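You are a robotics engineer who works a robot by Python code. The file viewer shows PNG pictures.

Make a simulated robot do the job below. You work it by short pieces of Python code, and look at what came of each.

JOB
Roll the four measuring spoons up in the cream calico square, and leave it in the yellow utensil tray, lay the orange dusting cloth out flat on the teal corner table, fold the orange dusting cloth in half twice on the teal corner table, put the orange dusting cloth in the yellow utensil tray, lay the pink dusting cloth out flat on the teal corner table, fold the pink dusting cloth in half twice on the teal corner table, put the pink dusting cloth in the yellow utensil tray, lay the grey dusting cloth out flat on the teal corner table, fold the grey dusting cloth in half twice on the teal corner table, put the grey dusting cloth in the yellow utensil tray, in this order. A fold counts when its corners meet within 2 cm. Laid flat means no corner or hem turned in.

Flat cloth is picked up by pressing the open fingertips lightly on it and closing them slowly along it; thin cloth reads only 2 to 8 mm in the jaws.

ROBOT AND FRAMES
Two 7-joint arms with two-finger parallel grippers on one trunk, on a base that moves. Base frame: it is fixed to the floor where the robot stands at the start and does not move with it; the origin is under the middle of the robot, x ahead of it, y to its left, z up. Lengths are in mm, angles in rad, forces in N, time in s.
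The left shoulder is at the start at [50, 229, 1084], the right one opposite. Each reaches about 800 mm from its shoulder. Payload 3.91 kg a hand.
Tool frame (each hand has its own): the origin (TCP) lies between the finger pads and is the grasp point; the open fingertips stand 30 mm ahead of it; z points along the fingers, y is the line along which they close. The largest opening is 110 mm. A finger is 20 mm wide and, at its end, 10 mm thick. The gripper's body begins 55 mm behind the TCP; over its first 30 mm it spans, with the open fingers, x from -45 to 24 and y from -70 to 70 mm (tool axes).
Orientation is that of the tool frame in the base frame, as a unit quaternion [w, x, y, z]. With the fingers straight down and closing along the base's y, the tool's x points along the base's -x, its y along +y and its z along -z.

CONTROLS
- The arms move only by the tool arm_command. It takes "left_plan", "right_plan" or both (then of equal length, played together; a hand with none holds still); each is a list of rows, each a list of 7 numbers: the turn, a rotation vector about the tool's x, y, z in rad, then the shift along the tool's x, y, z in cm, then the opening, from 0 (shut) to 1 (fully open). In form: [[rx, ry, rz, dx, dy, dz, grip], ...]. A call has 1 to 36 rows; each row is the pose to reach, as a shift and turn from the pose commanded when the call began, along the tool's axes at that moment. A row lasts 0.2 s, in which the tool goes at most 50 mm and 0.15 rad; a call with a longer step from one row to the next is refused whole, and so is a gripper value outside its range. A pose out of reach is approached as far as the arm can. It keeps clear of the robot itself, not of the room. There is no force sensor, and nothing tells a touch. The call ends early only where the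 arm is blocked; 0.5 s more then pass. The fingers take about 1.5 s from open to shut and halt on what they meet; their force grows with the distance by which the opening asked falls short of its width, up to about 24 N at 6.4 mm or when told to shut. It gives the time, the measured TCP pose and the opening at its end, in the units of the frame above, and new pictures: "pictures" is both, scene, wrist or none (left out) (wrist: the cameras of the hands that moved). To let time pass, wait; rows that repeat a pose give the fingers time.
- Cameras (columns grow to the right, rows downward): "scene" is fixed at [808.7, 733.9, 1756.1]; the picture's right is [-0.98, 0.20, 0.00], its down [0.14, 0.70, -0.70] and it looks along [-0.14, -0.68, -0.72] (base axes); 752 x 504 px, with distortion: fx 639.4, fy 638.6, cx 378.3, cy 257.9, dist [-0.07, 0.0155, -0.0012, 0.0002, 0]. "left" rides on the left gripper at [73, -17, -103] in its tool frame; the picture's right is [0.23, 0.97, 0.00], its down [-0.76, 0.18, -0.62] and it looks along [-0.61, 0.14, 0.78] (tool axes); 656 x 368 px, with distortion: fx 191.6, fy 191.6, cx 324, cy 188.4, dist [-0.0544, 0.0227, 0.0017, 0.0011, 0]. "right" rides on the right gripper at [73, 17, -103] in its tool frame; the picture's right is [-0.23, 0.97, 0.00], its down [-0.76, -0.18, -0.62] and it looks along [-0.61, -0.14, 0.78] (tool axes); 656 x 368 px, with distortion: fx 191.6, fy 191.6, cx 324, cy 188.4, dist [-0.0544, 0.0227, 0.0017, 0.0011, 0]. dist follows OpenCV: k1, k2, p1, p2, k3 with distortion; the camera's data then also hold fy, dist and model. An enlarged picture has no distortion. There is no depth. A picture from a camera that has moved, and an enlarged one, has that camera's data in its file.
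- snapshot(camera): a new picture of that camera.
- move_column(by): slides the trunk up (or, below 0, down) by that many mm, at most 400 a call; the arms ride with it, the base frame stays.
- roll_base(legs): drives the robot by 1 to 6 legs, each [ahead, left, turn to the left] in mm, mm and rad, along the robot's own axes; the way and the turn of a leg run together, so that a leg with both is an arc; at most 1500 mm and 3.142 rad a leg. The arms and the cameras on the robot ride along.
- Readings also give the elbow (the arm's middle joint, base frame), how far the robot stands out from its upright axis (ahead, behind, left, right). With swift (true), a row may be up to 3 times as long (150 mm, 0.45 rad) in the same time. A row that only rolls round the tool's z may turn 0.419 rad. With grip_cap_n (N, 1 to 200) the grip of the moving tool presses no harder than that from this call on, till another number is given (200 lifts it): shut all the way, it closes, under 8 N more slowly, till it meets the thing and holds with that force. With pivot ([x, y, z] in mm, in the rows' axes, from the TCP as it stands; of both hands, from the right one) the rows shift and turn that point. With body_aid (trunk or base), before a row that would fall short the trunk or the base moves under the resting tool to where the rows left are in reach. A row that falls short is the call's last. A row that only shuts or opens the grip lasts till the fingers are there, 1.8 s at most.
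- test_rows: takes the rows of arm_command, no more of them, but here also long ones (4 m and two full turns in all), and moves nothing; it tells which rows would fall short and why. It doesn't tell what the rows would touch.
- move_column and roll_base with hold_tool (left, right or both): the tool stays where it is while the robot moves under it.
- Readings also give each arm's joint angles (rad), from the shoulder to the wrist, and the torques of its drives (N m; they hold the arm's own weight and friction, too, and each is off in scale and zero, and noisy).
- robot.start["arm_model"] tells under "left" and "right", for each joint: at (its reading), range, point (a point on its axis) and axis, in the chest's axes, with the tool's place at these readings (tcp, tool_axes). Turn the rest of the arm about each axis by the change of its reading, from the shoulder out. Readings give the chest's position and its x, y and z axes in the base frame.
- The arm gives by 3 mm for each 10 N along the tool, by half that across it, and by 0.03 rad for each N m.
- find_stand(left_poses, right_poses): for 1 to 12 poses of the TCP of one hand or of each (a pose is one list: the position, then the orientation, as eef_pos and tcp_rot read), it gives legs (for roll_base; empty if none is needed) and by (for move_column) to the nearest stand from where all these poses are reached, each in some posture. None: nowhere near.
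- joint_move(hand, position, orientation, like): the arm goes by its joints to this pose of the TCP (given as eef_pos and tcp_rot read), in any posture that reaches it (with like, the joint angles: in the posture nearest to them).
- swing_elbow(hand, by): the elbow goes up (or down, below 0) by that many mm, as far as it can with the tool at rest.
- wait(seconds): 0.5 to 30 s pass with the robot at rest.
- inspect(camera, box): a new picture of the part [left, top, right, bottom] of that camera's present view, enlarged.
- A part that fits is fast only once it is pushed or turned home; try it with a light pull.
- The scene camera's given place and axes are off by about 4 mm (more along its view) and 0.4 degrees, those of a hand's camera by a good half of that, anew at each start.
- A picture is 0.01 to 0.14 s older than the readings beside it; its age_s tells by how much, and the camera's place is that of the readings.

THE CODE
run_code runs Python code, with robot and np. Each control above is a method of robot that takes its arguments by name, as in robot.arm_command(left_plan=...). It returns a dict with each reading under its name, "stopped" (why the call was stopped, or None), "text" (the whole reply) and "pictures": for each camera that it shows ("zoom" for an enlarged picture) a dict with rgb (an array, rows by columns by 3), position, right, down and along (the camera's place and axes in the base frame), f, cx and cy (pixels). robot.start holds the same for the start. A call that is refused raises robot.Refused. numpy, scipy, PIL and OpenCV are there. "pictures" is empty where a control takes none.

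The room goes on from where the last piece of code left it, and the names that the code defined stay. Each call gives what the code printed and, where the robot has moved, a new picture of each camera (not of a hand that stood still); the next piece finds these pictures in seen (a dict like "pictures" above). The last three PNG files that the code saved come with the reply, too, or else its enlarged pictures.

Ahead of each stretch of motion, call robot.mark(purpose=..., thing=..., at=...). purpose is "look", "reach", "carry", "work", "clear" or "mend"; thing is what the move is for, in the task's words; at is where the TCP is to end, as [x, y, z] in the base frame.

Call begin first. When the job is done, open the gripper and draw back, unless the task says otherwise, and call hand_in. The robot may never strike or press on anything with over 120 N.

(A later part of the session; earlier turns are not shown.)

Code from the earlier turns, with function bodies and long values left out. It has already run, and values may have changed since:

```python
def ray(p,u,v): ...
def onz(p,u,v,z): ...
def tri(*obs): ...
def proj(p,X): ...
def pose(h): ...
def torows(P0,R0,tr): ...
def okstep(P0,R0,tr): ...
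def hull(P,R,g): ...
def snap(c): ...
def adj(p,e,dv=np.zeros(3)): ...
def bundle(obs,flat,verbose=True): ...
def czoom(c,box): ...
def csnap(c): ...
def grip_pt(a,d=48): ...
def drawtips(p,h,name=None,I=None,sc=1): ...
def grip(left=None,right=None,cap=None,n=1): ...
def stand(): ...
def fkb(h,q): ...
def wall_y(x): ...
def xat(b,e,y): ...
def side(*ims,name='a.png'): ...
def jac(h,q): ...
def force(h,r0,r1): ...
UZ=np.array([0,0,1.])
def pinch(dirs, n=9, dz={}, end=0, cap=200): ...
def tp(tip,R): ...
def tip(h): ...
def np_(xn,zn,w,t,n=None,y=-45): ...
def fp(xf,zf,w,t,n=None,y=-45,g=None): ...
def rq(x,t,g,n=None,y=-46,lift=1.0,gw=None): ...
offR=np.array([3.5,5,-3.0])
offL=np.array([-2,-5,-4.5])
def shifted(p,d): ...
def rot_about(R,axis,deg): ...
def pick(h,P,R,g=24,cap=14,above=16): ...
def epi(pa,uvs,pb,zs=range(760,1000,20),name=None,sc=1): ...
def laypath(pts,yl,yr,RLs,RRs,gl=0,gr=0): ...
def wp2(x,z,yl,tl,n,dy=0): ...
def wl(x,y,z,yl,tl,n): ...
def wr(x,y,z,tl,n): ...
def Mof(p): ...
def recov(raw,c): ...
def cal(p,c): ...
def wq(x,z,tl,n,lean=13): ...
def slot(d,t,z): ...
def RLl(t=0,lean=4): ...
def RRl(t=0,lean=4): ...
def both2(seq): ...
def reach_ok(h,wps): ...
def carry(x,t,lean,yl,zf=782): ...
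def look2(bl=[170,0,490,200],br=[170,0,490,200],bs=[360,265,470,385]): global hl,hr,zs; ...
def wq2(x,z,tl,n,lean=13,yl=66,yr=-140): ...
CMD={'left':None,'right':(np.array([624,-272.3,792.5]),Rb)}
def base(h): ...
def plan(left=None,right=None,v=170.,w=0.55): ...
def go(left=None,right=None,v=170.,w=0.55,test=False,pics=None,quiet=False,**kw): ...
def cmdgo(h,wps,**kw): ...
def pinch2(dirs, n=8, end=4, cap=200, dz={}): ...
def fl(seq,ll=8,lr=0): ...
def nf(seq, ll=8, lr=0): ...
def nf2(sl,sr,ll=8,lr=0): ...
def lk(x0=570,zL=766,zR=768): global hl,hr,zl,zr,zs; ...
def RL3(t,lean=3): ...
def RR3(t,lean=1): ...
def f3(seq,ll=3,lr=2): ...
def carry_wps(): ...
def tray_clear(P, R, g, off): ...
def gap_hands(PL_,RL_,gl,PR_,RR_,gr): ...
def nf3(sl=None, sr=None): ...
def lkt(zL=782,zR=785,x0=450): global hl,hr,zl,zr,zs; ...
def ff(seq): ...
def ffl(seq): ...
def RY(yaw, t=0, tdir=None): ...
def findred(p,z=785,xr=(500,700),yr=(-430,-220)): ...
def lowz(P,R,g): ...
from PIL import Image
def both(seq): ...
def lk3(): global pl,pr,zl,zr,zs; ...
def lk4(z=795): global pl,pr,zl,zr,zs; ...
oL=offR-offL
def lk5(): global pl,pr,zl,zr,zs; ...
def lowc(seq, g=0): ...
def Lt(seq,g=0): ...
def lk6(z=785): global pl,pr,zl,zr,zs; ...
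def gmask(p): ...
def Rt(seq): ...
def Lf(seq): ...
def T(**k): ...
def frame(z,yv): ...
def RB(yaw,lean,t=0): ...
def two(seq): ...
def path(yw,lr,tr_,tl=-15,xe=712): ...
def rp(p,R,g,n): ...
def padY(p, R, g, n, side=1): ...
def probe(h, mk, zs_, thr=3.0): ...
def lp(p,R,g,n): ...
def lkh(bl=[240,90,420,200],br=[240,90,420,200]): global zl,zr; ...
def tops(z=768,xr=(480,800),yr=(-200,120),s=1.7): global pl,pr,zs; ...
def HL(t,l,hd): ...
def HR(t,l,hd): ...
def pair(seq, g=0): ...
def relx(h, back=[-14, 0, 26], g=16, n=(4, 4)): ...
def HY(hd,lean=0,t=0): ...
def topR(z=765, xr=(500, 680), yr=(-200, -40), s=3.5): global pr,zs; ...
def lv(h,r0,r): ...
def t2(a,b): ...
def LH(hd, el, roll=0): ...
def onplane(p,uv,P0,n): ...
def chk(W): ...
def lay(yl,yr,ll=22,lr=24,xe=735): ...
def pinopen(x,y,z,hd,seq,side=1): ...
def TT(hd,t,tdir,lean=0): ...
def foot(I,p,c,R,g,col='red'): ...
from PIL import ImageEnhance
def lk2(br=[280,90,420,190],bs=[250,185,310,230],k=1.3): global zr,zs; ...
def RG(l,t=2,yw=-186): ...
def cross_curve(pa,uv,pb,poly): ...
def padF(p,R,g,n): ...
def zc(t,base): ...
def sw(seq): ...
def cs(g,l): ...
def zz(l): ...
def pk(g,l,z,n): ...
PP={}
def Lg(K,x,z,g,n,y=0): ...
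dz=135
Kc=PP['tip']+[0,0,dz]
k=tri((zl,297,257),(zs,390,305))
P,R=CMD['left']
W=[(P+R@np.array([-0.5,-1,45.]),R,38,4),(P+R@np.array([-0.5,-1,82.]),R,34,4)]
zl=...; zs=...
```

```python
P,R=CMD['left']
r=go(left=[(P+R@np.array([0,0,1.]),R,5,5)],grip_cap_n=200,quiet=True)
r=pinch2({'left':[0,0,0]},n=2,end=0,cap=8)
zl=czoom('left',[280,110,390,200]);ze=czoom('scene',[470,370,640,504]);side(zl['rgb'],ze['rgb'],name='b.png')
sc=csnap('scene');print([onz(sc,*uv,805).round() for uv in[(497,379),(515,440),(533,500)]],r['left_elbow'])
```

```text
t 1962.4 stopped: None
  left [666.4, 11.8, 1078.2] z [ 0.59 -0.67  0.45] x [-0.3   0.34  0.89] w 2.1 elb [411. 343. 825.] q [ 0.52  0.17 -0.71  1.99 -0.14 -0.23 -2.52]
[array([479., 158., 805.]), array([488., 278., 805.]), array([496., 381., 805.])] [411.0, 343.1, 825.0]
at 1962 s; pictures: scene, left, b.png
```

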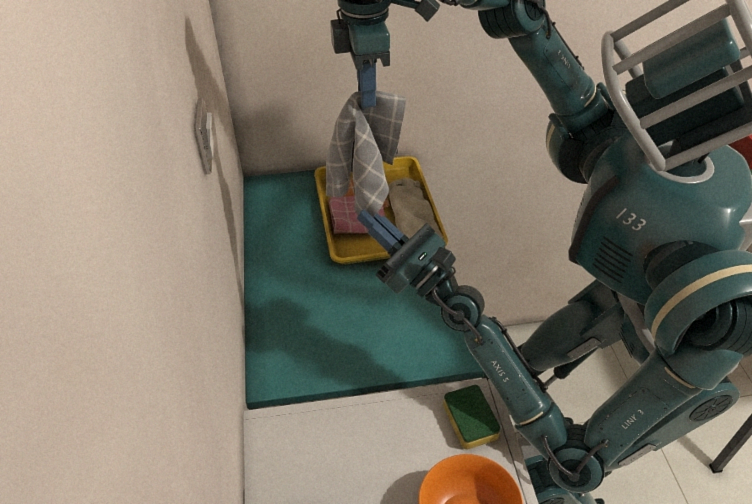

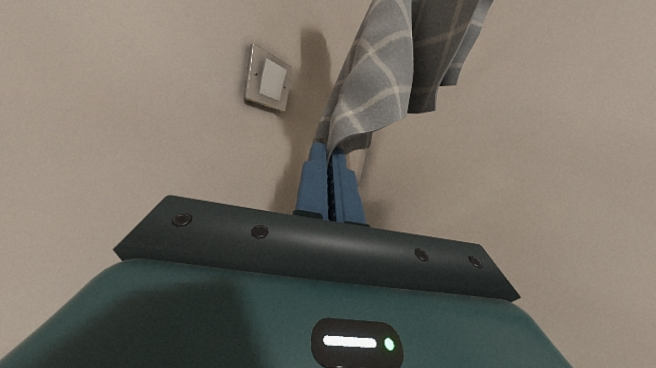

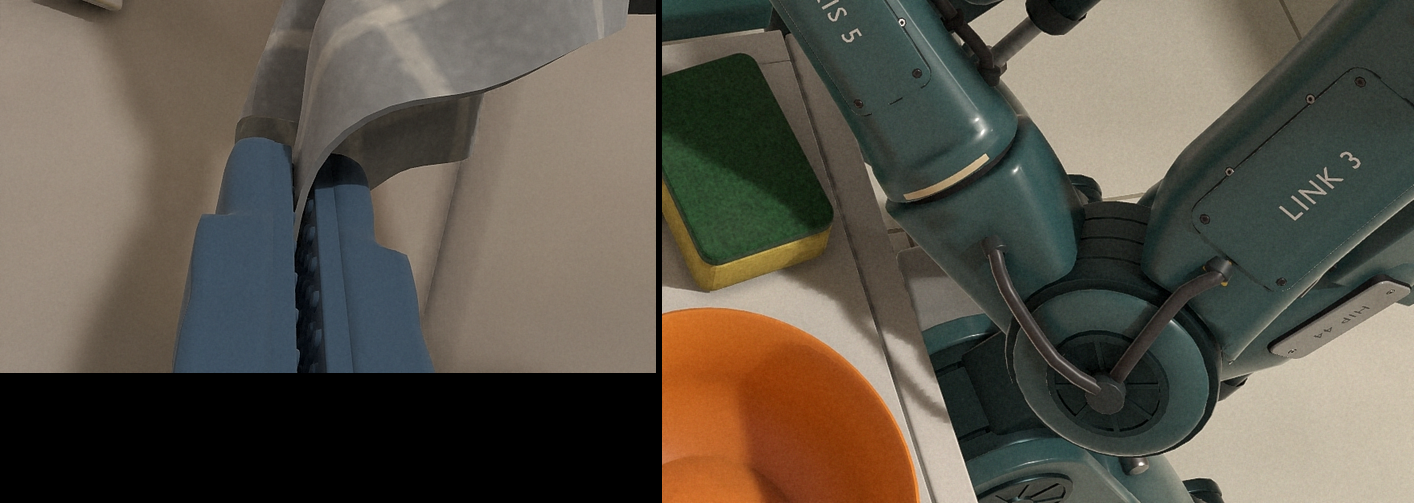

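```python
robot.mark(purpose='carry',thing='grey dusting cloth',at=[650,132,1187])
WL=[lp([662,30,1112],LH(-56,0),0,6),lp([652,72,1135],LH(-70,28),0,6)]
WR=[rp([658,-66,1218],HY(-14,6),0,6),rp([652,-72,1160],RB(-40,18,0),0,6)]
W=dict(left=WL,right=WR);chk(W)
WL2=[lp([650,92,1146],LH(-80,44),0,4),lp([650,120,1160],RLl(0,25),0,7)]
WR2=[rp([648,-78,1135],RB(-55,24,0),34,4),rp([635,-85,1010],RRl(0,52),38,7)]
chk(dict(left=WL+WL2,right=WR+WR2));print(T(left=WL+WL2,right=WR+WR2))
if go(**W,test=True):
    r=go(**W,grip_cap_n=8)
```

```text
tip distance 145..172, least gap 125
tip distance 145..264, least gap 124
True
left rows 12 min tip z 1085 body z 987 max x 696 y -15..249
right rows 12 min tip z 1156 body z 1215 max x 730 y -200..9
every row is in reach
t 1967.8 stopped: None
  left [643.2, 97.2, 1148.7] z [ 0.3  -0.83 -0.47] x [ 0.16 -0.44  0.88] w 2.1 elb [ 402.  487. 1287.] q [ 2.56  0.67 -2.29  1.93 -0.19  0.39 -0.79]
  right [652.6, -80.6, 1188.5] z [ 0.02  0.31 -0.95] x [-0.77  0.62  0.19] w 12.7 elb [ 398. -291. 1298.] q [ 2.48  0.51 -2.13  1.3  -0.58  1.56 -1.83]
at 1968 s; pictures: scene, right, left
```

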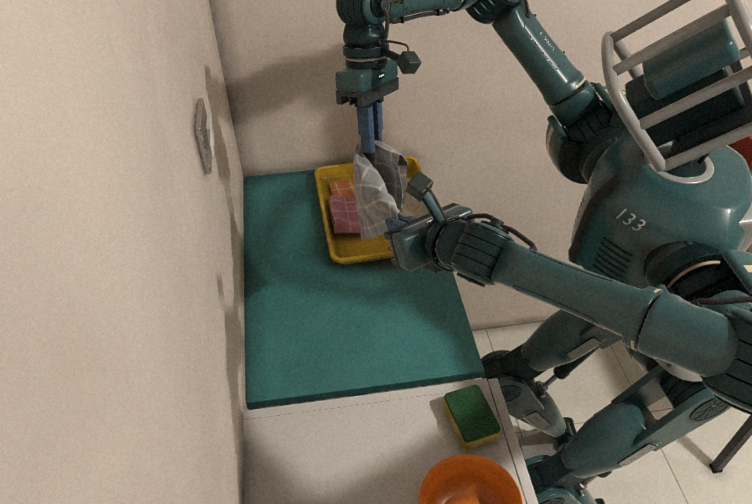

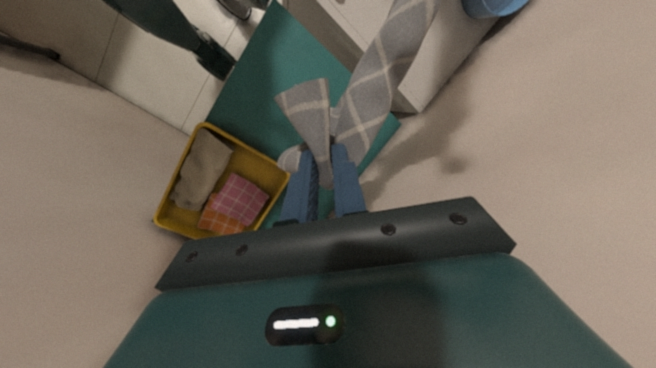

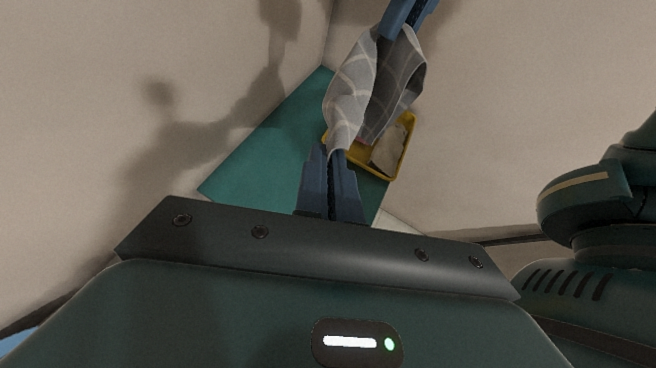

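```python
WL2=[lp([655,88,1146],LH(-80,44),0,4),lp([670,120,1165],RLl(0,25),0,8)]
WR2=[rp([650,-78,1140],RB(-52,22,0),38,4),rp([635,-95,1030],RRl(0,58),38,8)]
W=dict(left=WL2,right=WR2);chk(W)
if go(**W,test=True):
    r=go(**W,grip_cap_n=8);robot.wait(seconds=2)
    zl=czoom('left',[265,85,410,195]);zr=czoom('right',[200,0,420,120]);zs=czoom('scene',[335,200,470,385])
    side(zl['rgb'],ImageEnhance.Brightness(Image.fromarray(zr['rgb'])).enhance(1.4),name='a.png');Image.fromarray(zs['rgb']).save('b.png')
```

```text
tip distance 158..266, least gap 133
left rows 14 min tip z 1128 body z 1140 max x 746 y 66..249
right rows 14 min tip z 1022 body z 1037 max x 731 y -258..-25
every row is in reach
t 1972.2 stopped: None
  left [671.5, 132.6, 1191.5] z [-0.03 -0.42 -0.91] x [-0.05 -0.9   0.43] w 2.1 elb [ 445.  396. 1307.] q [ 2.45  0.36 -2.14  1.22 -0.41  1.44 -0.91]
  right [634.4, -120.1, 1045.6] z [ 0.05  0.85 -0.53] x [0.03 0.53 0.85] w 37.5 elb [ 357. -415. 1167.] q [ 2.16  1.07 -2.15  1.73 -0.34  1.03 -1.31]
at 1975 s; pictures: scene, right, left, a.png, b.png
```

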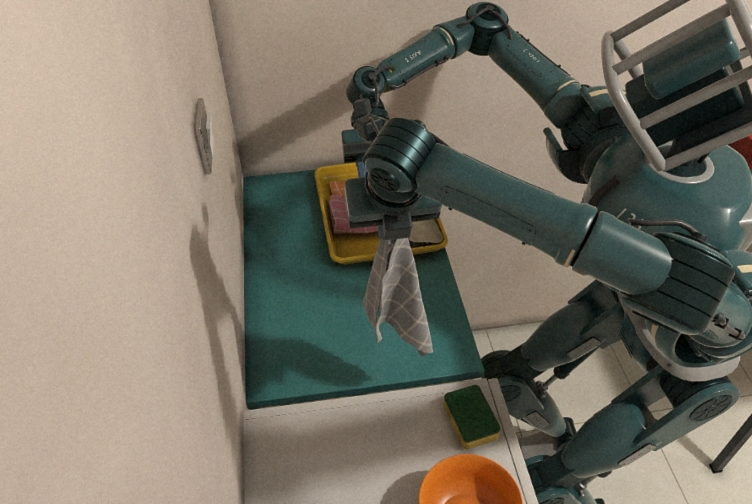

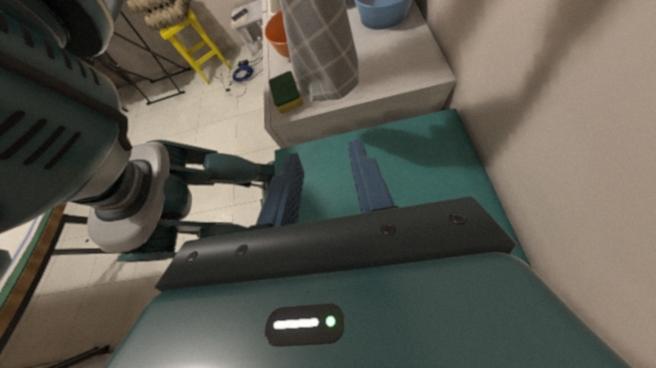

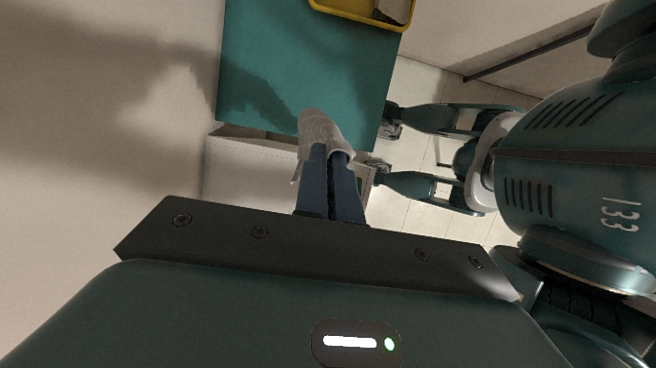

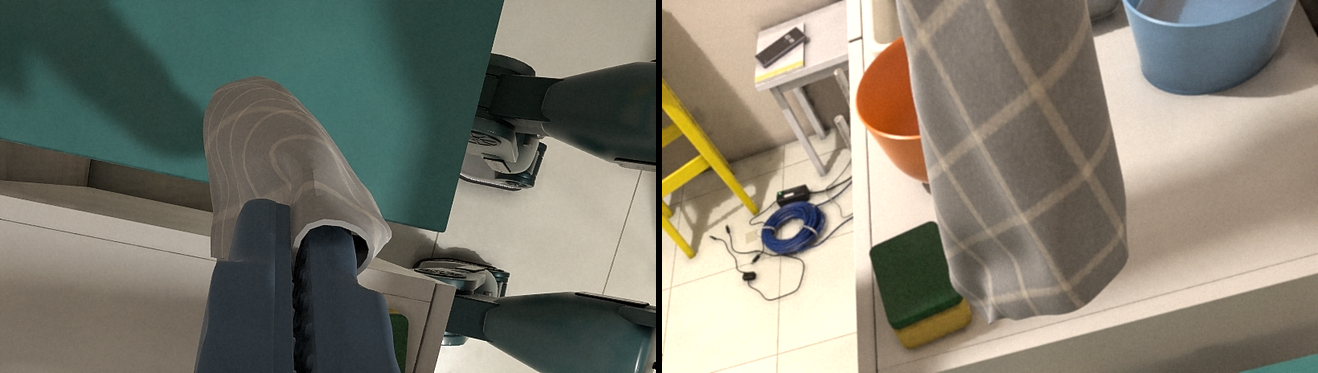

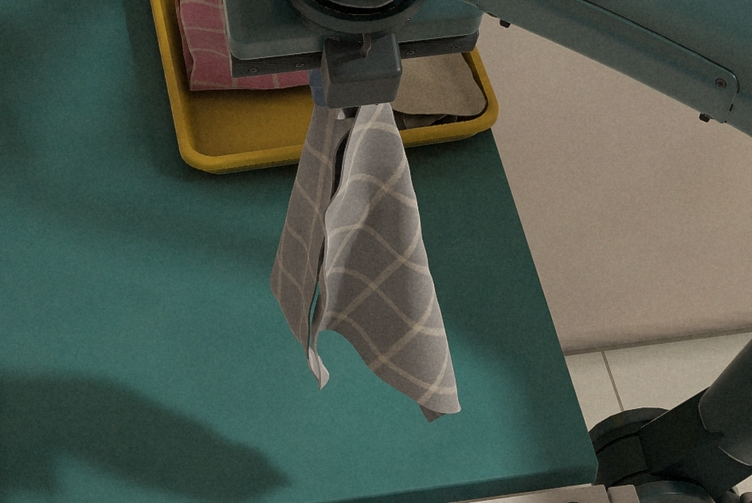

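```python
zs=czoom('scene',[355,285,410,350]);zl=czoom('left',[280,150,325,200]);side(ImageEnhance.Brightness(Image.fromarray(zs['rgb'])).enhance(1.3),zl['rgb'],name='b.png')
for D,l in((-42,-30),(-55,-30),(-70,-35),(-42,-40)):
    Rn=rot_about(RLl(0,l),UZ,D)
    W=dict(left=[lp([705,105,1160],Rn,0,12)],right=[(CMD['right'][0],CMD['right'][1],38,12)]);print(D,l,T(**W));chk(W)
```

```text
-42 -30 True
tip distance 259..266, least gap 140
-55 -30 True
tip distance 259..266, least gap 160
-70 -35 True
tip distance 259..266, least gap 182
-42 -40 True
tip distance 259..266, least gap 121
at 1975 s; pictures: scene, b.png
```

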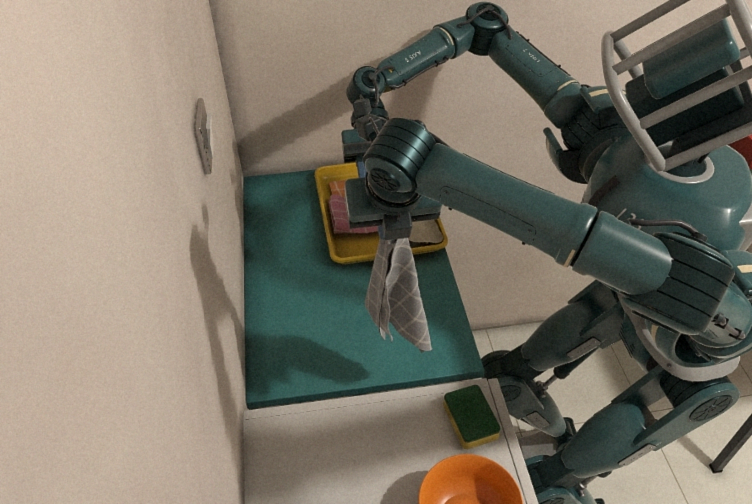

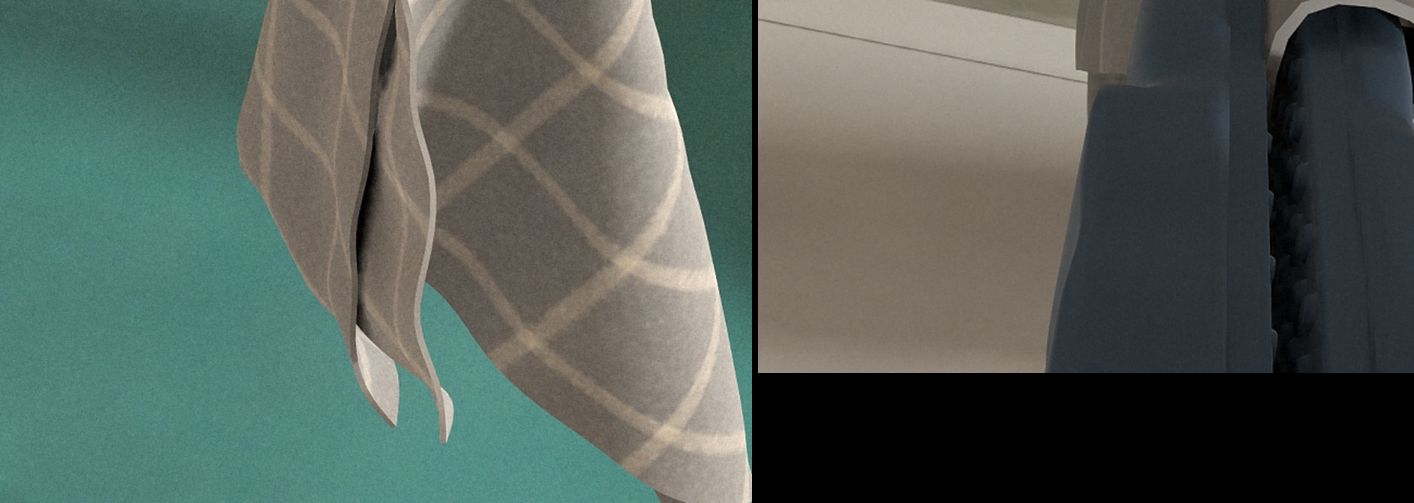

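```python
robot.mark(purpose='work',thing='grey dusting cloth',at=[695,95,1185])
Rn=rot_about(RLl(0,-38),UZ,-50)
W=dict(left=[lp([710,105,1160],Rn,0,13)]);chk(dict(left=W['left'],right=[(CMD['right'][0],CMD['right'][1],38,12)]))
if go(**W,test=True):
    r=go(**W,grip_cap_n=8);robot.wait(seconds=2.5)
    zl=czoom('left',[230,10,430,195]);zr=czoom('right',[220,0,460,130]);zs=czoom('scene',[305,200,440,385])
    side(zl['rgb'],ImageEnhance.Brightness(Image.fromarray(zr['rgb'])).enhance(1.4),name='a.png');Image.fromarray(zs['rgb']).save('b.png')
```

```text
tip distance 261..266, least gap 140
left rows 13 min tip z 1153 body z 1199 max x 756 y -29..229
every row is in reach
t 1978.6 stopped: None
  left [696.1, 94.2, 1183.5] z [ 0.49  0.37 -0.79] x [-0.63 -0.47 -0.62] w 2.1 elb [ 424.  266. 1335.] q [ 2.55 -0.07 -2.18  1.23 -1.1   1.54 -1.51]
at 1982 s; pictures: scene, left, a.png, b.png
```

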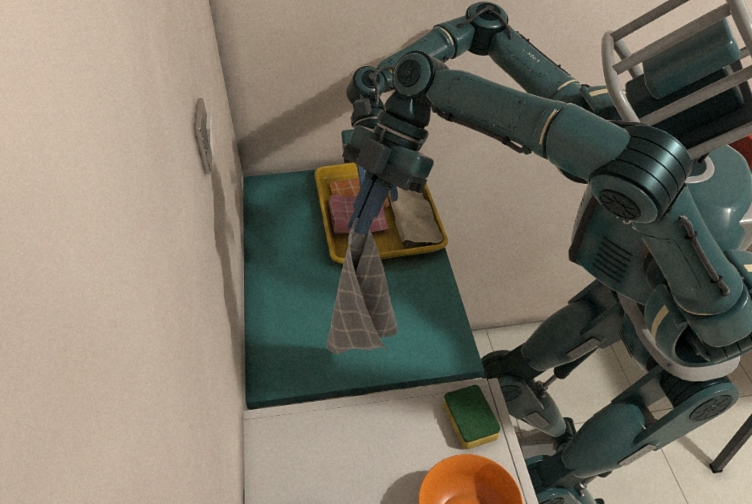

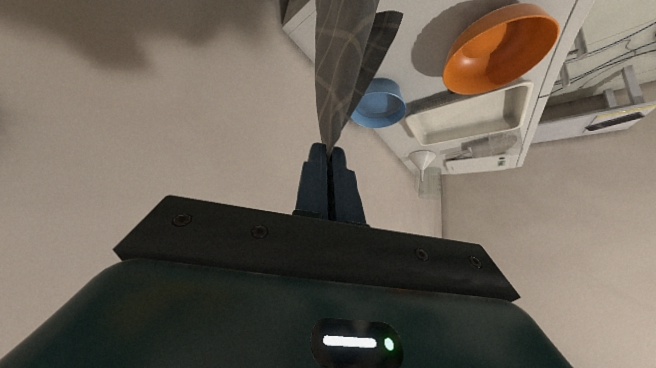

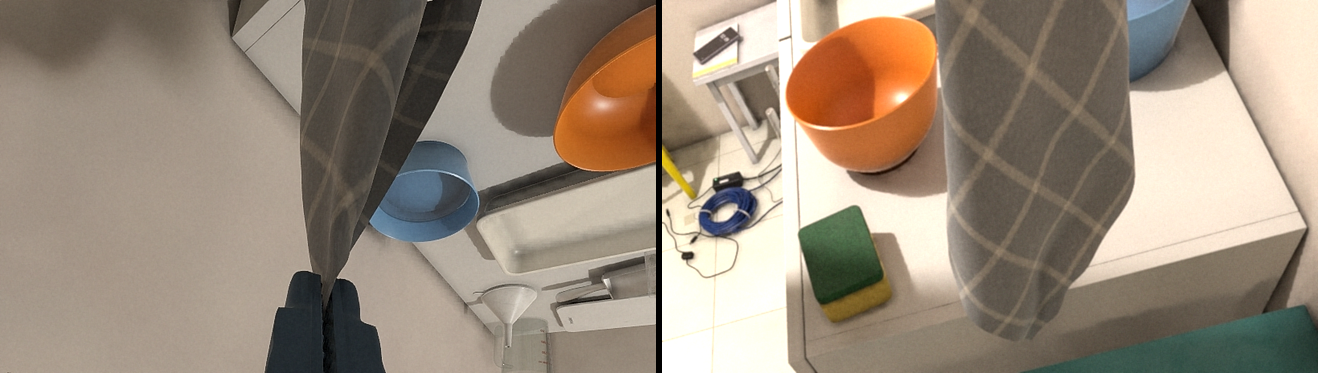

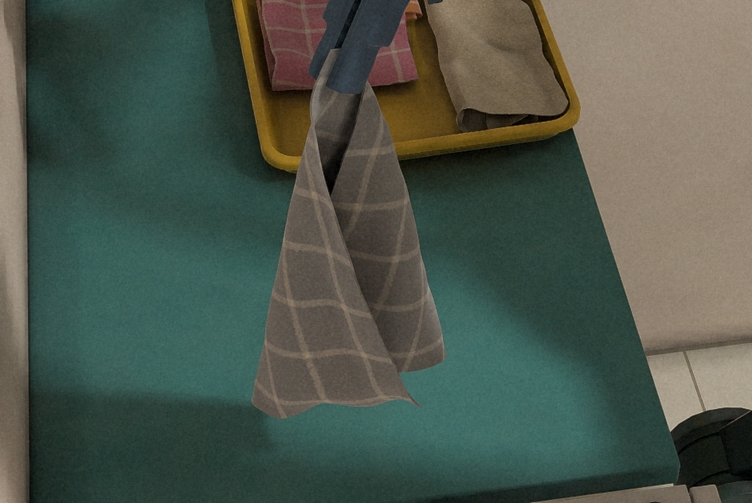

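```python
zs=shifted(czoom('scene',[345,305,405,365]),offR);zl=shifted(czoom('left',[345,0,425,70]),oL);side(ImageEnhance.Brightness(Image.fromarray(zs['rgb'])).enhance(1.3),ImageEnhance.Brightness(Image.fromarray(zl['rgb'])).enhance(1.8),name='b.png')
```

```text
at 1985 s; pictures: b.png
```

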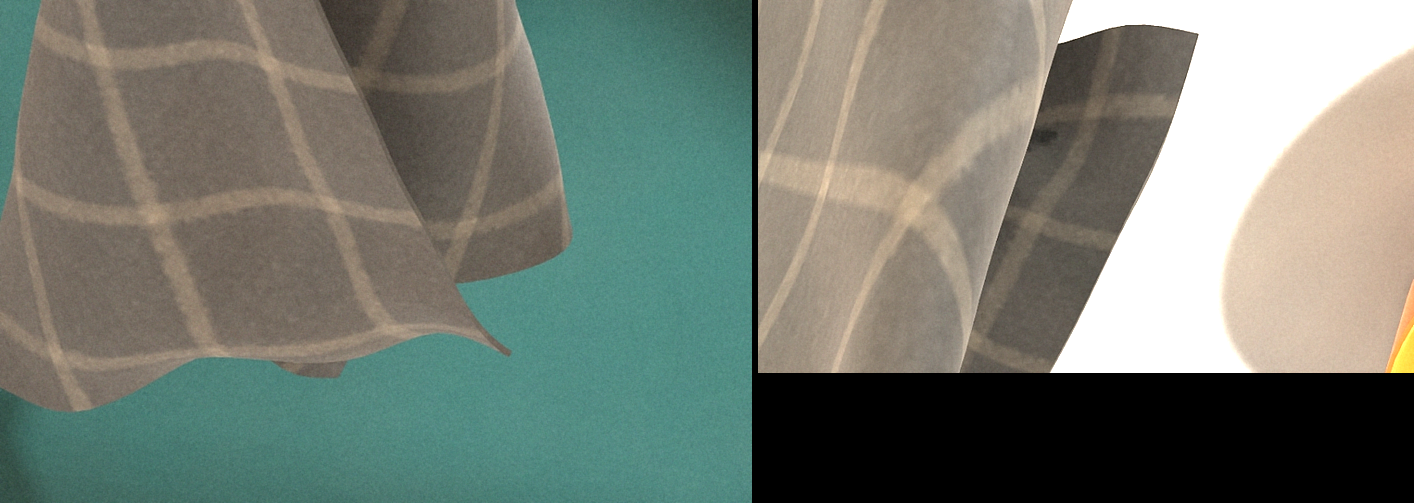

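```python
pts={'tip':((511,355),(440,35)),'e1':((478,328),(417,108)),'e2':((420,227),(355,243)),'e3':((355,85),(292,368)),'x11':((385,327),(340,107)),'x12':((330,208),(270,222)),'s1':((400,338),(355,29))}
PP={}
for k,(a,b) in pts.items():
    X,e=tri((zs,*a),(zl,*b));PP[k]=X;print(k,X.round(1),e[0])
M=np.array([PP[k] for k in('tip','e1','x11','s1')]);u_,s_,v_=np.linalg.svd(M-M.mean(0));print('normal tip',v_[2].round(2),s_.round(1))
M=np.array([PP[k] for k in('e2','e1','x11','x12')]);u_,s_,v_=np.linalg.svd(M-M.mean(0));print('normal up',v_[2].round(2),s_.round(1))
print(tip('left')+oL)
```

```text
tip [676.4 170.4 959.9] 0.4
e1 [682.5 173.  973. ] 1.1
e2 [ 693.7  171.6 1004.1] 0.3
e3 [ 703.4  165.1 1038.1] 0.7
x11 [697.8 165.6 967.6] 1.6
x12 [708.1 160.  998.8] 0.0
s1 [693.2 160.1 955.5] 2.3
normal tip [-0.34 -0.84  0.41] [19.  14.3  1.2]
normal up [-0.52 -0.85  0.08] [33.1 18.3  2.1]
[ 716.43880969  115.18464354 1161.3537036 ]
at 1985 s; pictures: none, as the robot has not moved
```

```python
def INV(yaw,lean,gam):
    R=rot_about(RLl(0,lean),UZ,yaw-86.7);y=R[:,1];ax=np.cross(y,UZ)
    return rot_about(R,ax,gam)
Rr_=[(CMD['right'][0],CMD['right'][1],38,12)]
for yaw,lean,gam,p in[(-10,-30,65,(740,120,1150)),(5,-30,65,(730,130,1150)),(20,-30,65,(710,140,1150)),(-25,-30,65,(740,110,1150)),(5,-10,70,(730,130,1150))]:
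    Rn=INV(yaw,lean,gam);W=[lp(p,Rn,0,14)]
    print(yaw,lean,gam,'z',Rn[:,2].round(2),'y',Rn[:,1].round(2),T(left=W),end=' ');chk(dict(left=W,right=Rr_))
```

```text
-10 -30 65 z [ 0.63  0.69 -0.37] y [0.07 0.42 0.91] True tip distance 261..279, least gap 90
5 -30 65 z [ 0.43  0.83 -0.37] y [-0.04  0.42  0.91] True tip distance 261..283, least gap 66
20 -30 65 z [ 0.2   0.91 -0.37] y [-0.14  0.4   0.91] False tip distance 261..285, least gap 59
-25 -30 65 z [ 0.78  0.5  -0.37] y [0.18 0.38 0.91] True tip distance 261..271, least gap 134
5 -10 70 z [ 0.09  0.94 -0.34] y [-0.03  0.34  0.94] False tip distance 261..283, least gap 53
at 1985 s; pictures: scene
```

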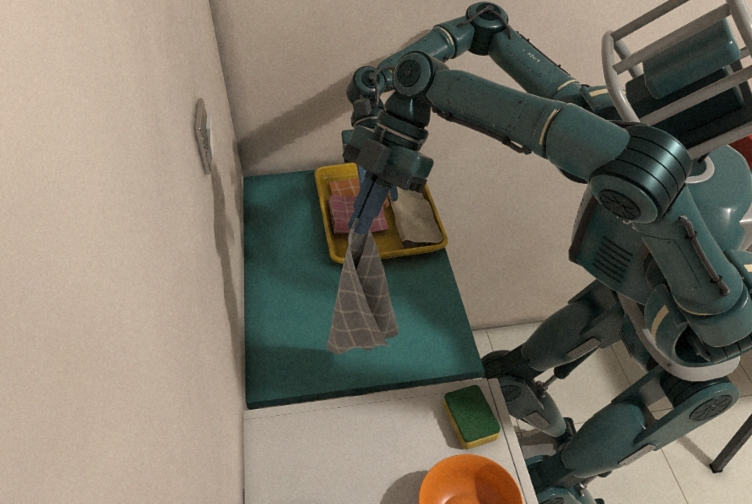

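```python
robot.mark(purpose='work',thing='grey dusting cloth',at=[717,95,1161])
Rn=INV(-25,-30,65);W=[lp((740,110,1150),Rn,0,12)]
if go(left=W,test=True):
    r=go(left=W,grip_cap_n=8);robot.wait(seconds=2.5)
    zl=czoom('left',[230,10,530,260]);zr=czoom('right',[240,0,480,130]);zs=czoom('scene',[285,200,420,385])
    side(zl['rgb'],ImageEnhance.Brightness(Image.fromarray(zr['rgb'])).enhance(1.4),name='a.png');Image.fromarray(zs['rgb']).save('b.png')
```

```text
left rows 14 min tip z 1139 body z 1113 max x 748 y -46..149
every row is in reach
t 1987.7 stopped: None
  left [716.8, 94.4, 1159.9] z [ 0.78  0.5  -0.37] x [-0.59  0.78 -0.21] w 2.1 elb [ 431.  250. 1326.] q [ 2.51 -0.12 -2.2   1.51 -1.65  1.52 -2.52]
at 1991 s; pictures: scene, left, a.png, b.png
```

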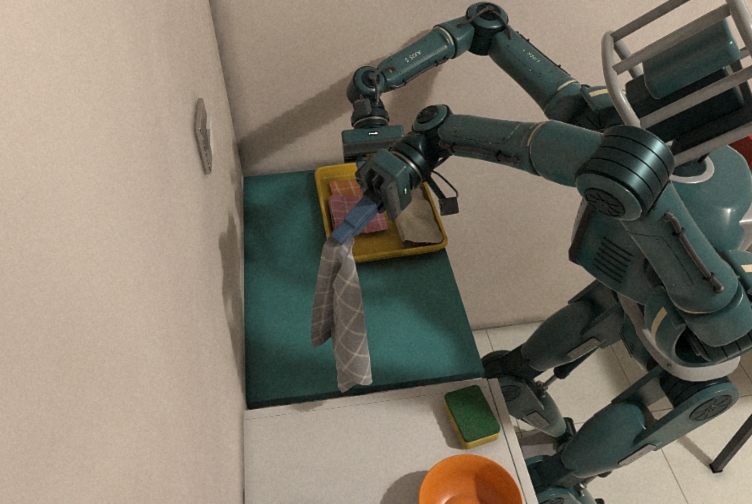

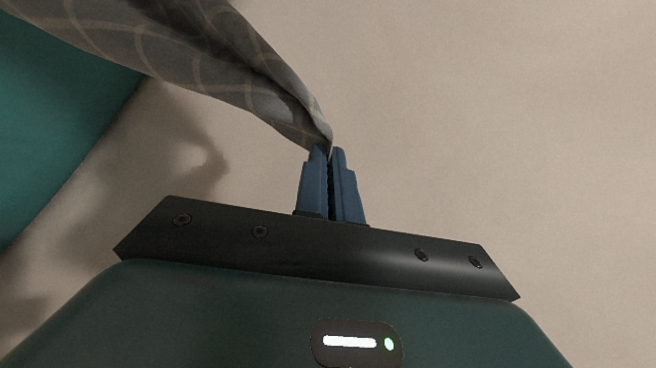

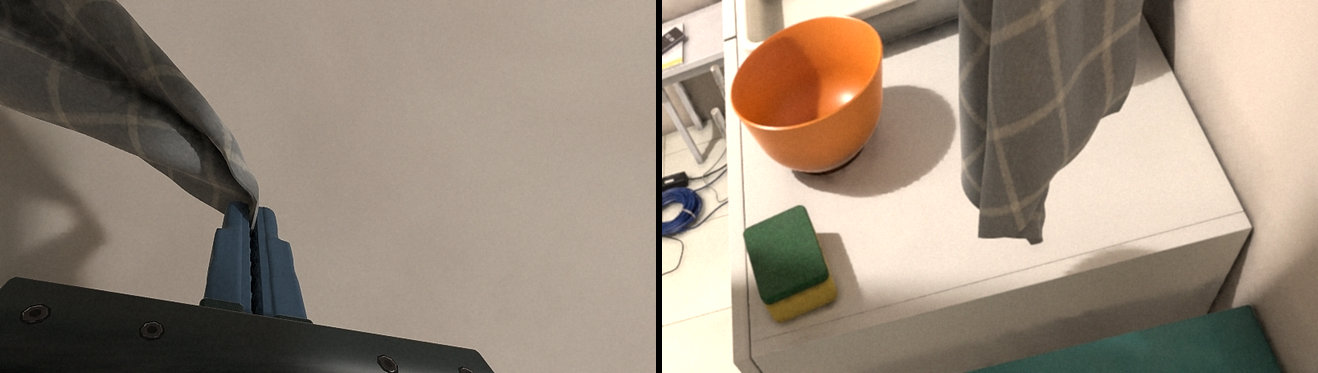

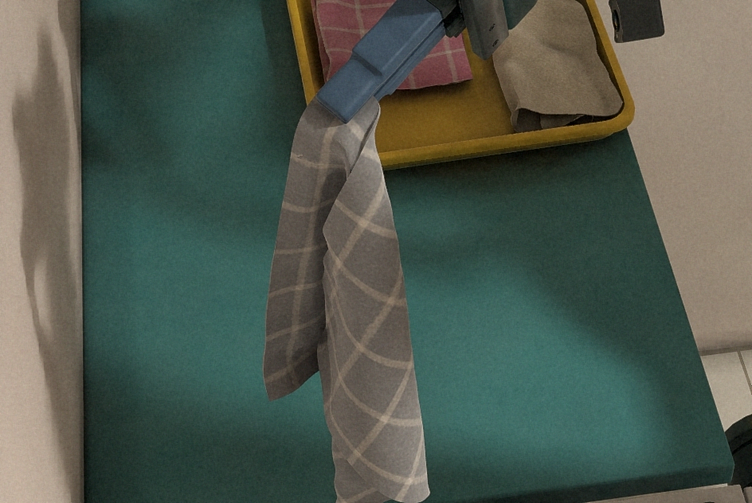

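```python
Rn=rot_about(LH(33,10,180),LH(33,10,180)[:,2],0)
for s_ in(1,-1):
    R_=rot_about(Rn,Rn[:,2],15*s_)
    if R_[2,1]>0: Rn2=R_
print(Rn2.round(2))
W=[lp((735,110,1165),Rn2,0,8)];chk(dict(left=W,right=Rr_))
if go(left=W,test=True):
    r=go(left=W,grip_cap_n=8);robot.wait(seconds=2.5)
    zl=czoom('left',[200,0,460,200]);zr=czoom('right',[240,0,480,130]);zs=czoom('scene',[285,200,420,385])
    side(zl['rgb'],ImageEnhance.Brightness(Image.fromarray(zr['rgb'])).enhance(1.4),name='a.png');Image.fromarray(zs['rgb']).save('b.png')
```

```text
[[-0.28 -0.49  0.83]
 [ 0.13  0.83  0.54]
 [-0.95  0.25 -0.17]]
tip distance 271..276, least gap 116
left rows 11 min tip z 1139 body z 1088 max x 747 y -43..136
every row is in reach
t 1993.2 stopped: None
  left [710.8, 94.0, 1169.3] z [ 0.83  0.53 -0.18] x [-0.29  0.13 -0.95] w 2.1 elb [ 430.  239. 1323.] q [ 2.51 -0.16 -2.21  1.57 -1.81  1.61 -1.35]
at 1996 s; pictures: scene, left, a.png, b.png
```

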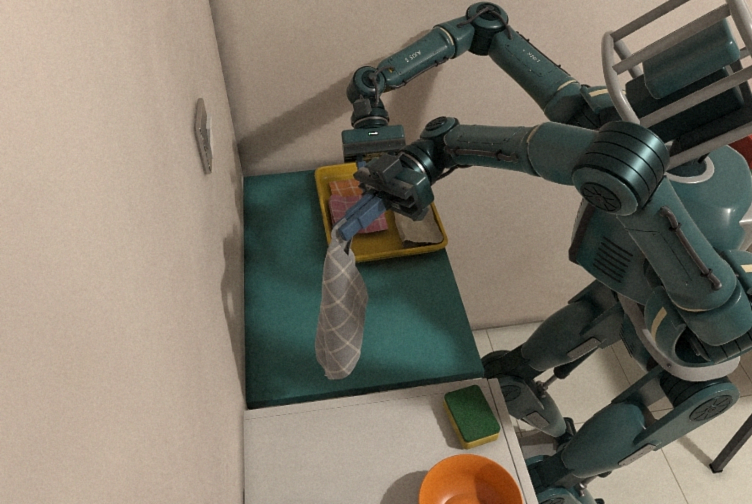

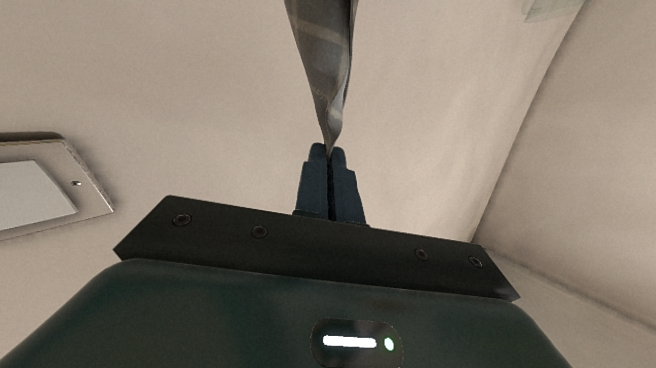

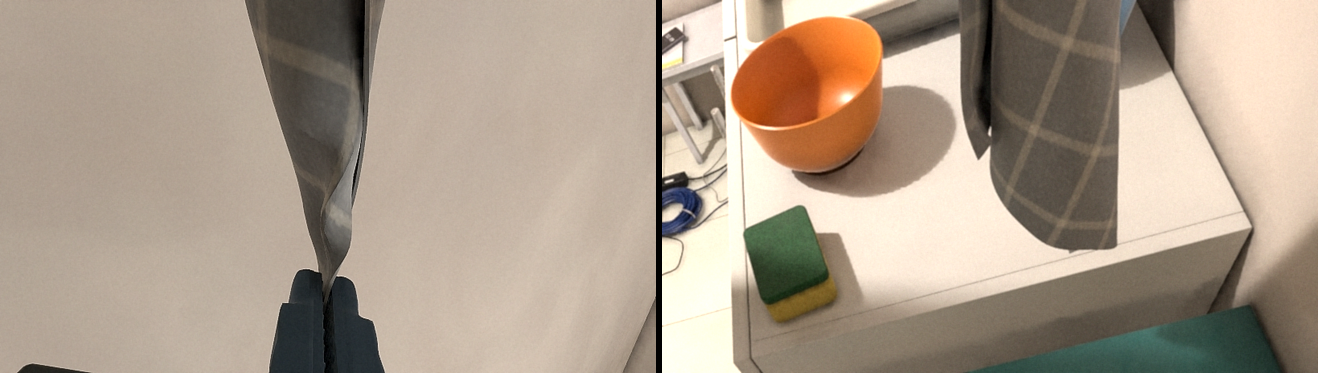

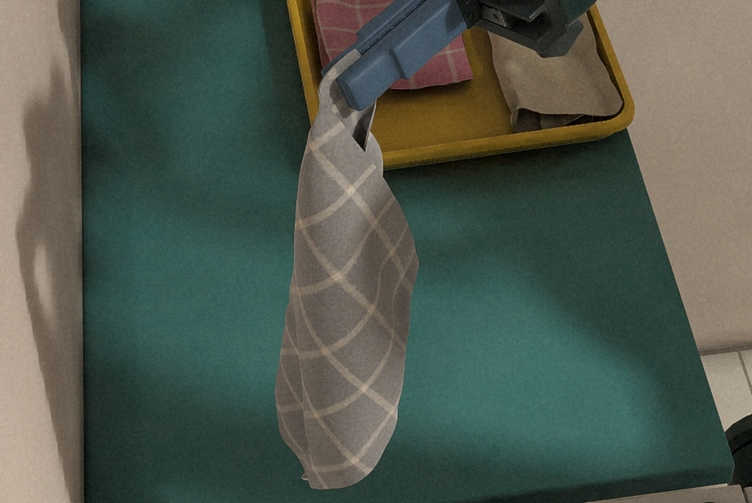

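```python
zr=czoom('right',[325,0,395,70]);zs=shifted(czoom('scene',[335,255,385,335]),offR)
side(ImageEnhance.Brightness(Image.fromarray(zr['rgb'])).enhance(1.7),ImageEnhance.Brightness(Image.fromarray(zs['rgb'])).enhance(1.3),name='b.png')
```

```text
at 1996 s; pictures: b.png
```

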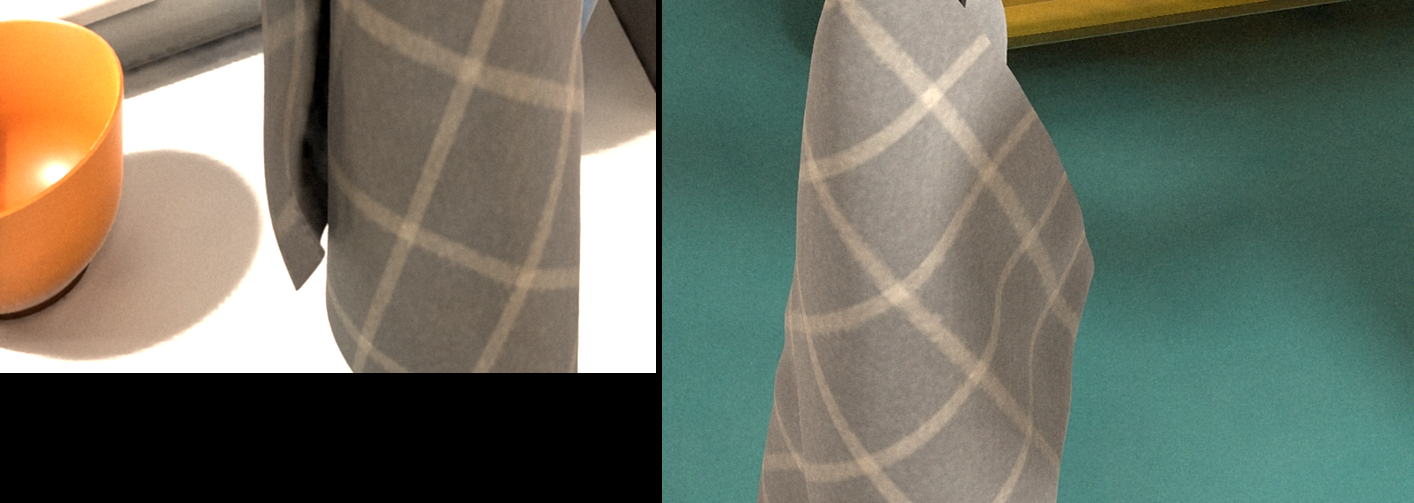

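```python
k=tri((zs,1094-662,265),(zr,297,290));print(k)
topp=[(297,290),(285,255),(276,225),(268,180),(264,130),(262,60),(262,2)]
for uv in[(423,238),(405,178),(371,108)]: print('top',cross_curve(zs,uv,zr,topp))
sidep=[(297,290),(312,272),(324,255),(321,240),(326,222)]
for uv in[(426,290),(416,325),(408,390)]: print('side',cross_curve(zs,uv,zr,sidep))
print(tip('right'),tip('left')+oL)
```

```text
(array([695.01378669,  79.91005505, 979.30573408]), [1.5, 1.5])
top (array([694.9,  75.9, 985.2]), 0.0, array([293., 279.]))
top (array([694.8,  61.8, 992.7]), 1.9, array([297., 289.]))
top (array([ 696.3,   46.7, 1003.4]), 6.2, array([297., 289.]))
side (array([696.9,  84.9, 975.7]), 0.7, array([298., 289.]))
side (array([700.2,  92.1, 971.2]), 0.0, array([302., 284.]))
side (array([705. , 105.8, 962.8]), 0.0, array([308., 276.]))
[ 635.70838197  -94.68144158 1030.02822164] [ 741.10580253  119.99078507 1165.41790432]
at 1996 s; pictures: none, as the robot has not moved
```

```python
K2=k[0]
print('e1',tri((zs,423,238),(zr,278,230)));print('x11',tri((zs,393,292),(zr,294,205)));print('s1',tri((zs,416,325),(zr,308,228)))
print('x12',tri((zs,366,243),(zr,292,62)));print('x21',tri((zs,368,425),(zr,318,140)))
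# with known lengths along the scene rays
for n_,uv,L in(('e1',(423,238),15),('e2',(405,178),50),('e3',(371,108),84),('s1',(416,325),17),('s2',(398,460),50)):
    o,d=ray(zs,*uv);b=(K2-o)@d;c=np.linalg.norm(K2-o)**2-b*b
    print(n_,[( (o+d*t).round(),proj(zr,o+d*t)[0].round()) for t in(b-np.sqrt(max(L*L-c,0)),b+np.sqrt(max(L*L-c,0)))])
```

```text
e1 (array([694.69142661,  83.09790963, 993.29045299]), [1.6, 1.6])
x11 (array([703.23182163,  95.97983324, 989.21704716]), [3.2, 3.2])
s1 (array([702.79592736,  99.53260659, 980.44176822]), [1.3, 1.3])
x12 (array([ 708.16271764,  102.43669894, 1016.15964946]), [5.6, 5.6])
x21 (array([716.79078514, 130.09147178, 981.46820186]), [2.4, 2.4])
e1 [(array([696.,  83., 994.]), array([290., 224.])), (array([693.,  66., 974.]), array([298., 348.]))]
e2 [(array([ 702.,   92., 1027.]), array([298.,  32.])), (array([692.,  33., 961.]), array([324., 479.]))]
e3 [(array([ 711.,   98., 1060.]), array([ 327., -212.])), (array([695.,  -0., 954.]), array([368., 593.]))]
s1 [(array([701.,  95., 975.]), array([300., 262.])), (array([699.,  86., 964.]), array([304., 324.]))]
s2 [(array([710., 119., 952.]), array([316., 277.])), (array([709., 114., 946.]), array([318., 308.]))]
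at 1996 s; pictures: none, as the robot has not moved
```

```python
PLc,RLc=CMD['left']
def Rg_(R,K,x,z,g,n,y=0): return (K-R@np.array([x,y,z]),R,g,n)
for hd,el,ro in((68,17,0),(70,3,0),(72,0,0),(70,3,10),(70,3,-10),(76,0,0)):
    R_=LH(hd,el,ro);w=Rg_(R_,K2,-12,8,30,1);print(hd,el,ro,R_[:,0].round(2),round(gap_hands(PLc+oL,RLc,2,w[0],R_,30)[0]),T(right=[Rg_(R_,K2,-12,90,30,8),w[:3]+(5,)]))
```

```text
68 17 0 [0.11 0.27 0.96] 27 True
70 3 0 [0.02 0.05 1.  ] 45 True
72 0 0 [0. 0. 1.] 53 True
70 3 10 [ 0.18 -0.01  0.98] 57 True
70 3 -10 [-0.15  0.11  0.98] 34 True
76 0 0 [0. 0. 1.] 57 True
at 1996 s; pictures: scene
```

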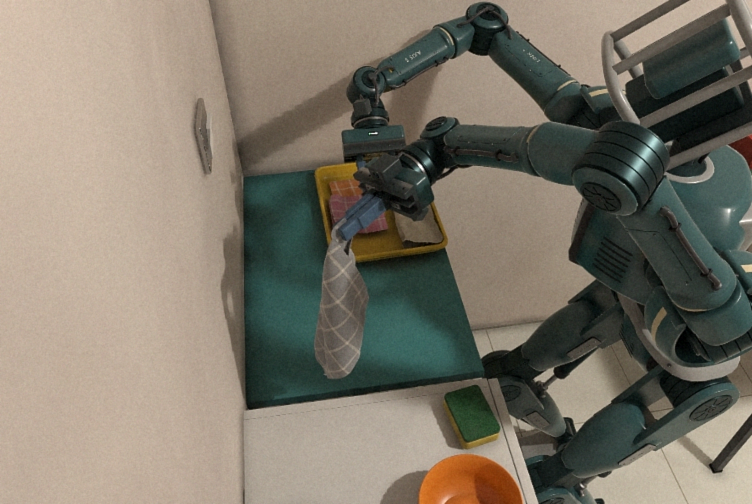

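```python
RR=LH(68,7,5)
robot.mark(purpose='reach',thing='grey dusting cloth',at=[float(v) for v in Rg_(RR,K2,-12,8,30,1)[0]])
W=[Rg_(RR,K2,-14,75,32,9,y=5)];chk(dict(left=[(PLc,RLc,0,9)],right=W))
if go(right=W,test=True):
    r=go(right=W,grip_cap_n=200);robot.wait(seconds=0.5)
    zr=czoom('right',[270,60,420,190]);zs=shifted(czoom('scene',[335,235,405,320]),offR)
    side(ImageEnhance.Brightness(Image.fromarray(zr['rgb'])).enhance(1.5),ImageEnhance.Brightness(Image.fromarray(zs['rgb'])).enhance(1.3),name='b.png')
```

```text
tip distance 196..269, least gap 62
right rows 9 min tip z 987 body z 959 max x 711 y -252..52
every row is in reach
t 1998.6 stopped: None
  right [665.0, 15.1, 1002.9] z [ 0.37  0.92 -0.12] x [0.13 0.08 0.99] w 32.7 elb [ 411. -394. 1071.] q [ 1.51  0.95 -1.7   1.96  0.    0.21 -1.61]
at 1999 s; pictures: scene, right, b.png
```

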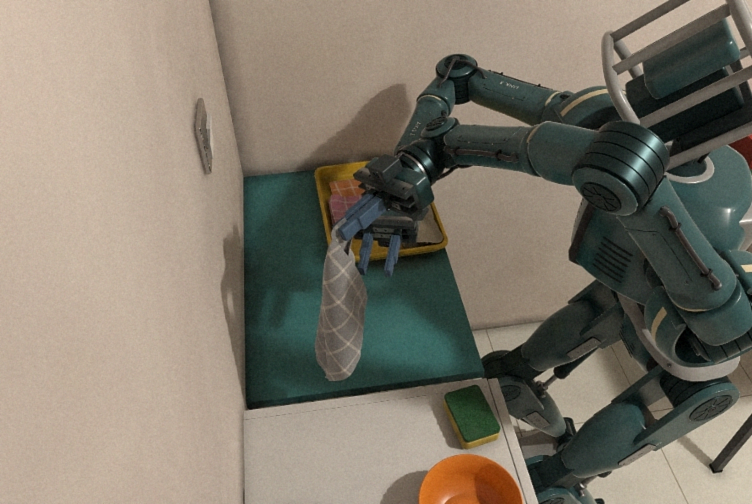

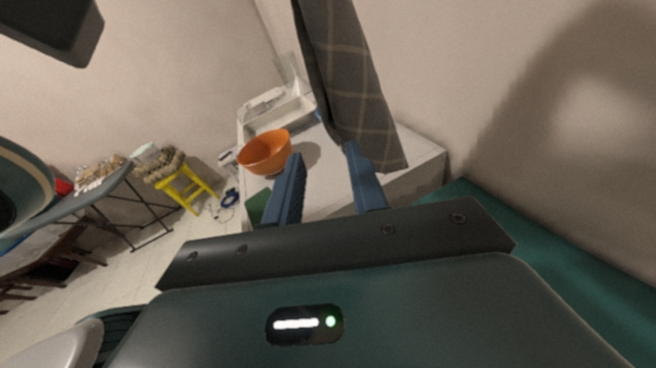

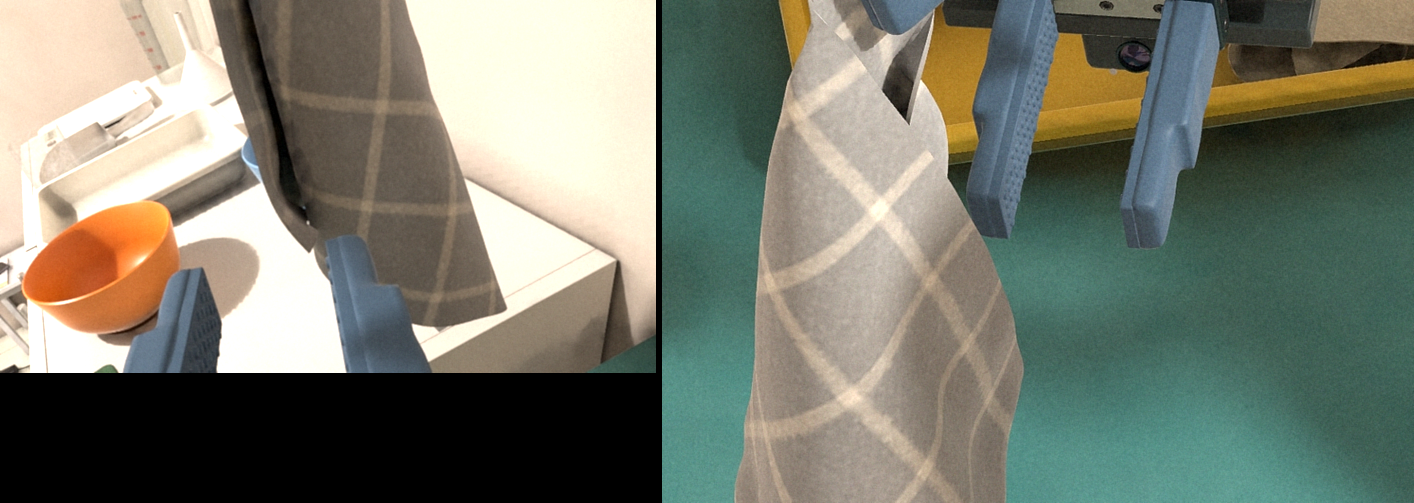

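```python
k=tri((zs,1023-662,368),(zr,309,252));print(k);K2=k[0]
from scipy.optimize import least_squares
uvs=[(381,105),(370,207),(453,210),(440,298),(290,101),(308,203)]
rs=[ray(zr,*uv) for uv in uvs]
def res(t):
    X=[o+d*s for (o,d),s in zip(rs,t)];n=np.linalg.norm
    return [n(X[0]-X[1])-35,n(X[2]-X[3])-35,n(X[1]-X[2])-33,n(X[0]-X[4])-32,n(X[1]-X[5])-32,n(X[4]-X[5])-35,0.3*((X[0]-X[1])[2]-34),0.3*((X[2]-X[3])[2]-33)]
s=least_squares(res,[160,180,185,205,170,195]);print([(o+d*t).round() for (o,d),t in zip(rs,s.x)],s.fun.round(1))
for hd,el,ro in((55,3,15),(50,3,20),(50,0,25),(45,0,25)):
    R_=LH(hd,el,ro);w=Rg_(R_,K2,-12,8,28,1,y=9);print(hd,el,ro,R_[:,0].round(2),round(gap_hands(PLc+oL,RLc,2,w[0],R_,30)[0]),T(right=[Rg_(R_,K2,-12,55,28,6,y=9),w[:3]+(5,)]))
```

```text
(array([697.63150035,  79.1044593 , 979.31106159]), [1.9, 1.9])
[array([ 692.,   -5., 1054.]), array([ 696.,   14., 1026.]), array([ 722.,   23., 1007.]), array([720.,  31., 973.]), array([ 690.,   27., 1049.]), array([ 693.,   44., 1017.])] [-0.6 -0.1 -0.   0.9 -1.   1.1 -1.8  0.3]
55 3 15 [ 0.24 -0.11  0.96] 43 True
50 3 20 [ 0.29 -0.18  0.94] 45 True
50 0 25 [ 0.32 -0.27  0.91] 50 True
45 0 25 [ 0.3  -0.3   0.91] 50 True
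at 1999 s; pictures: scene
```

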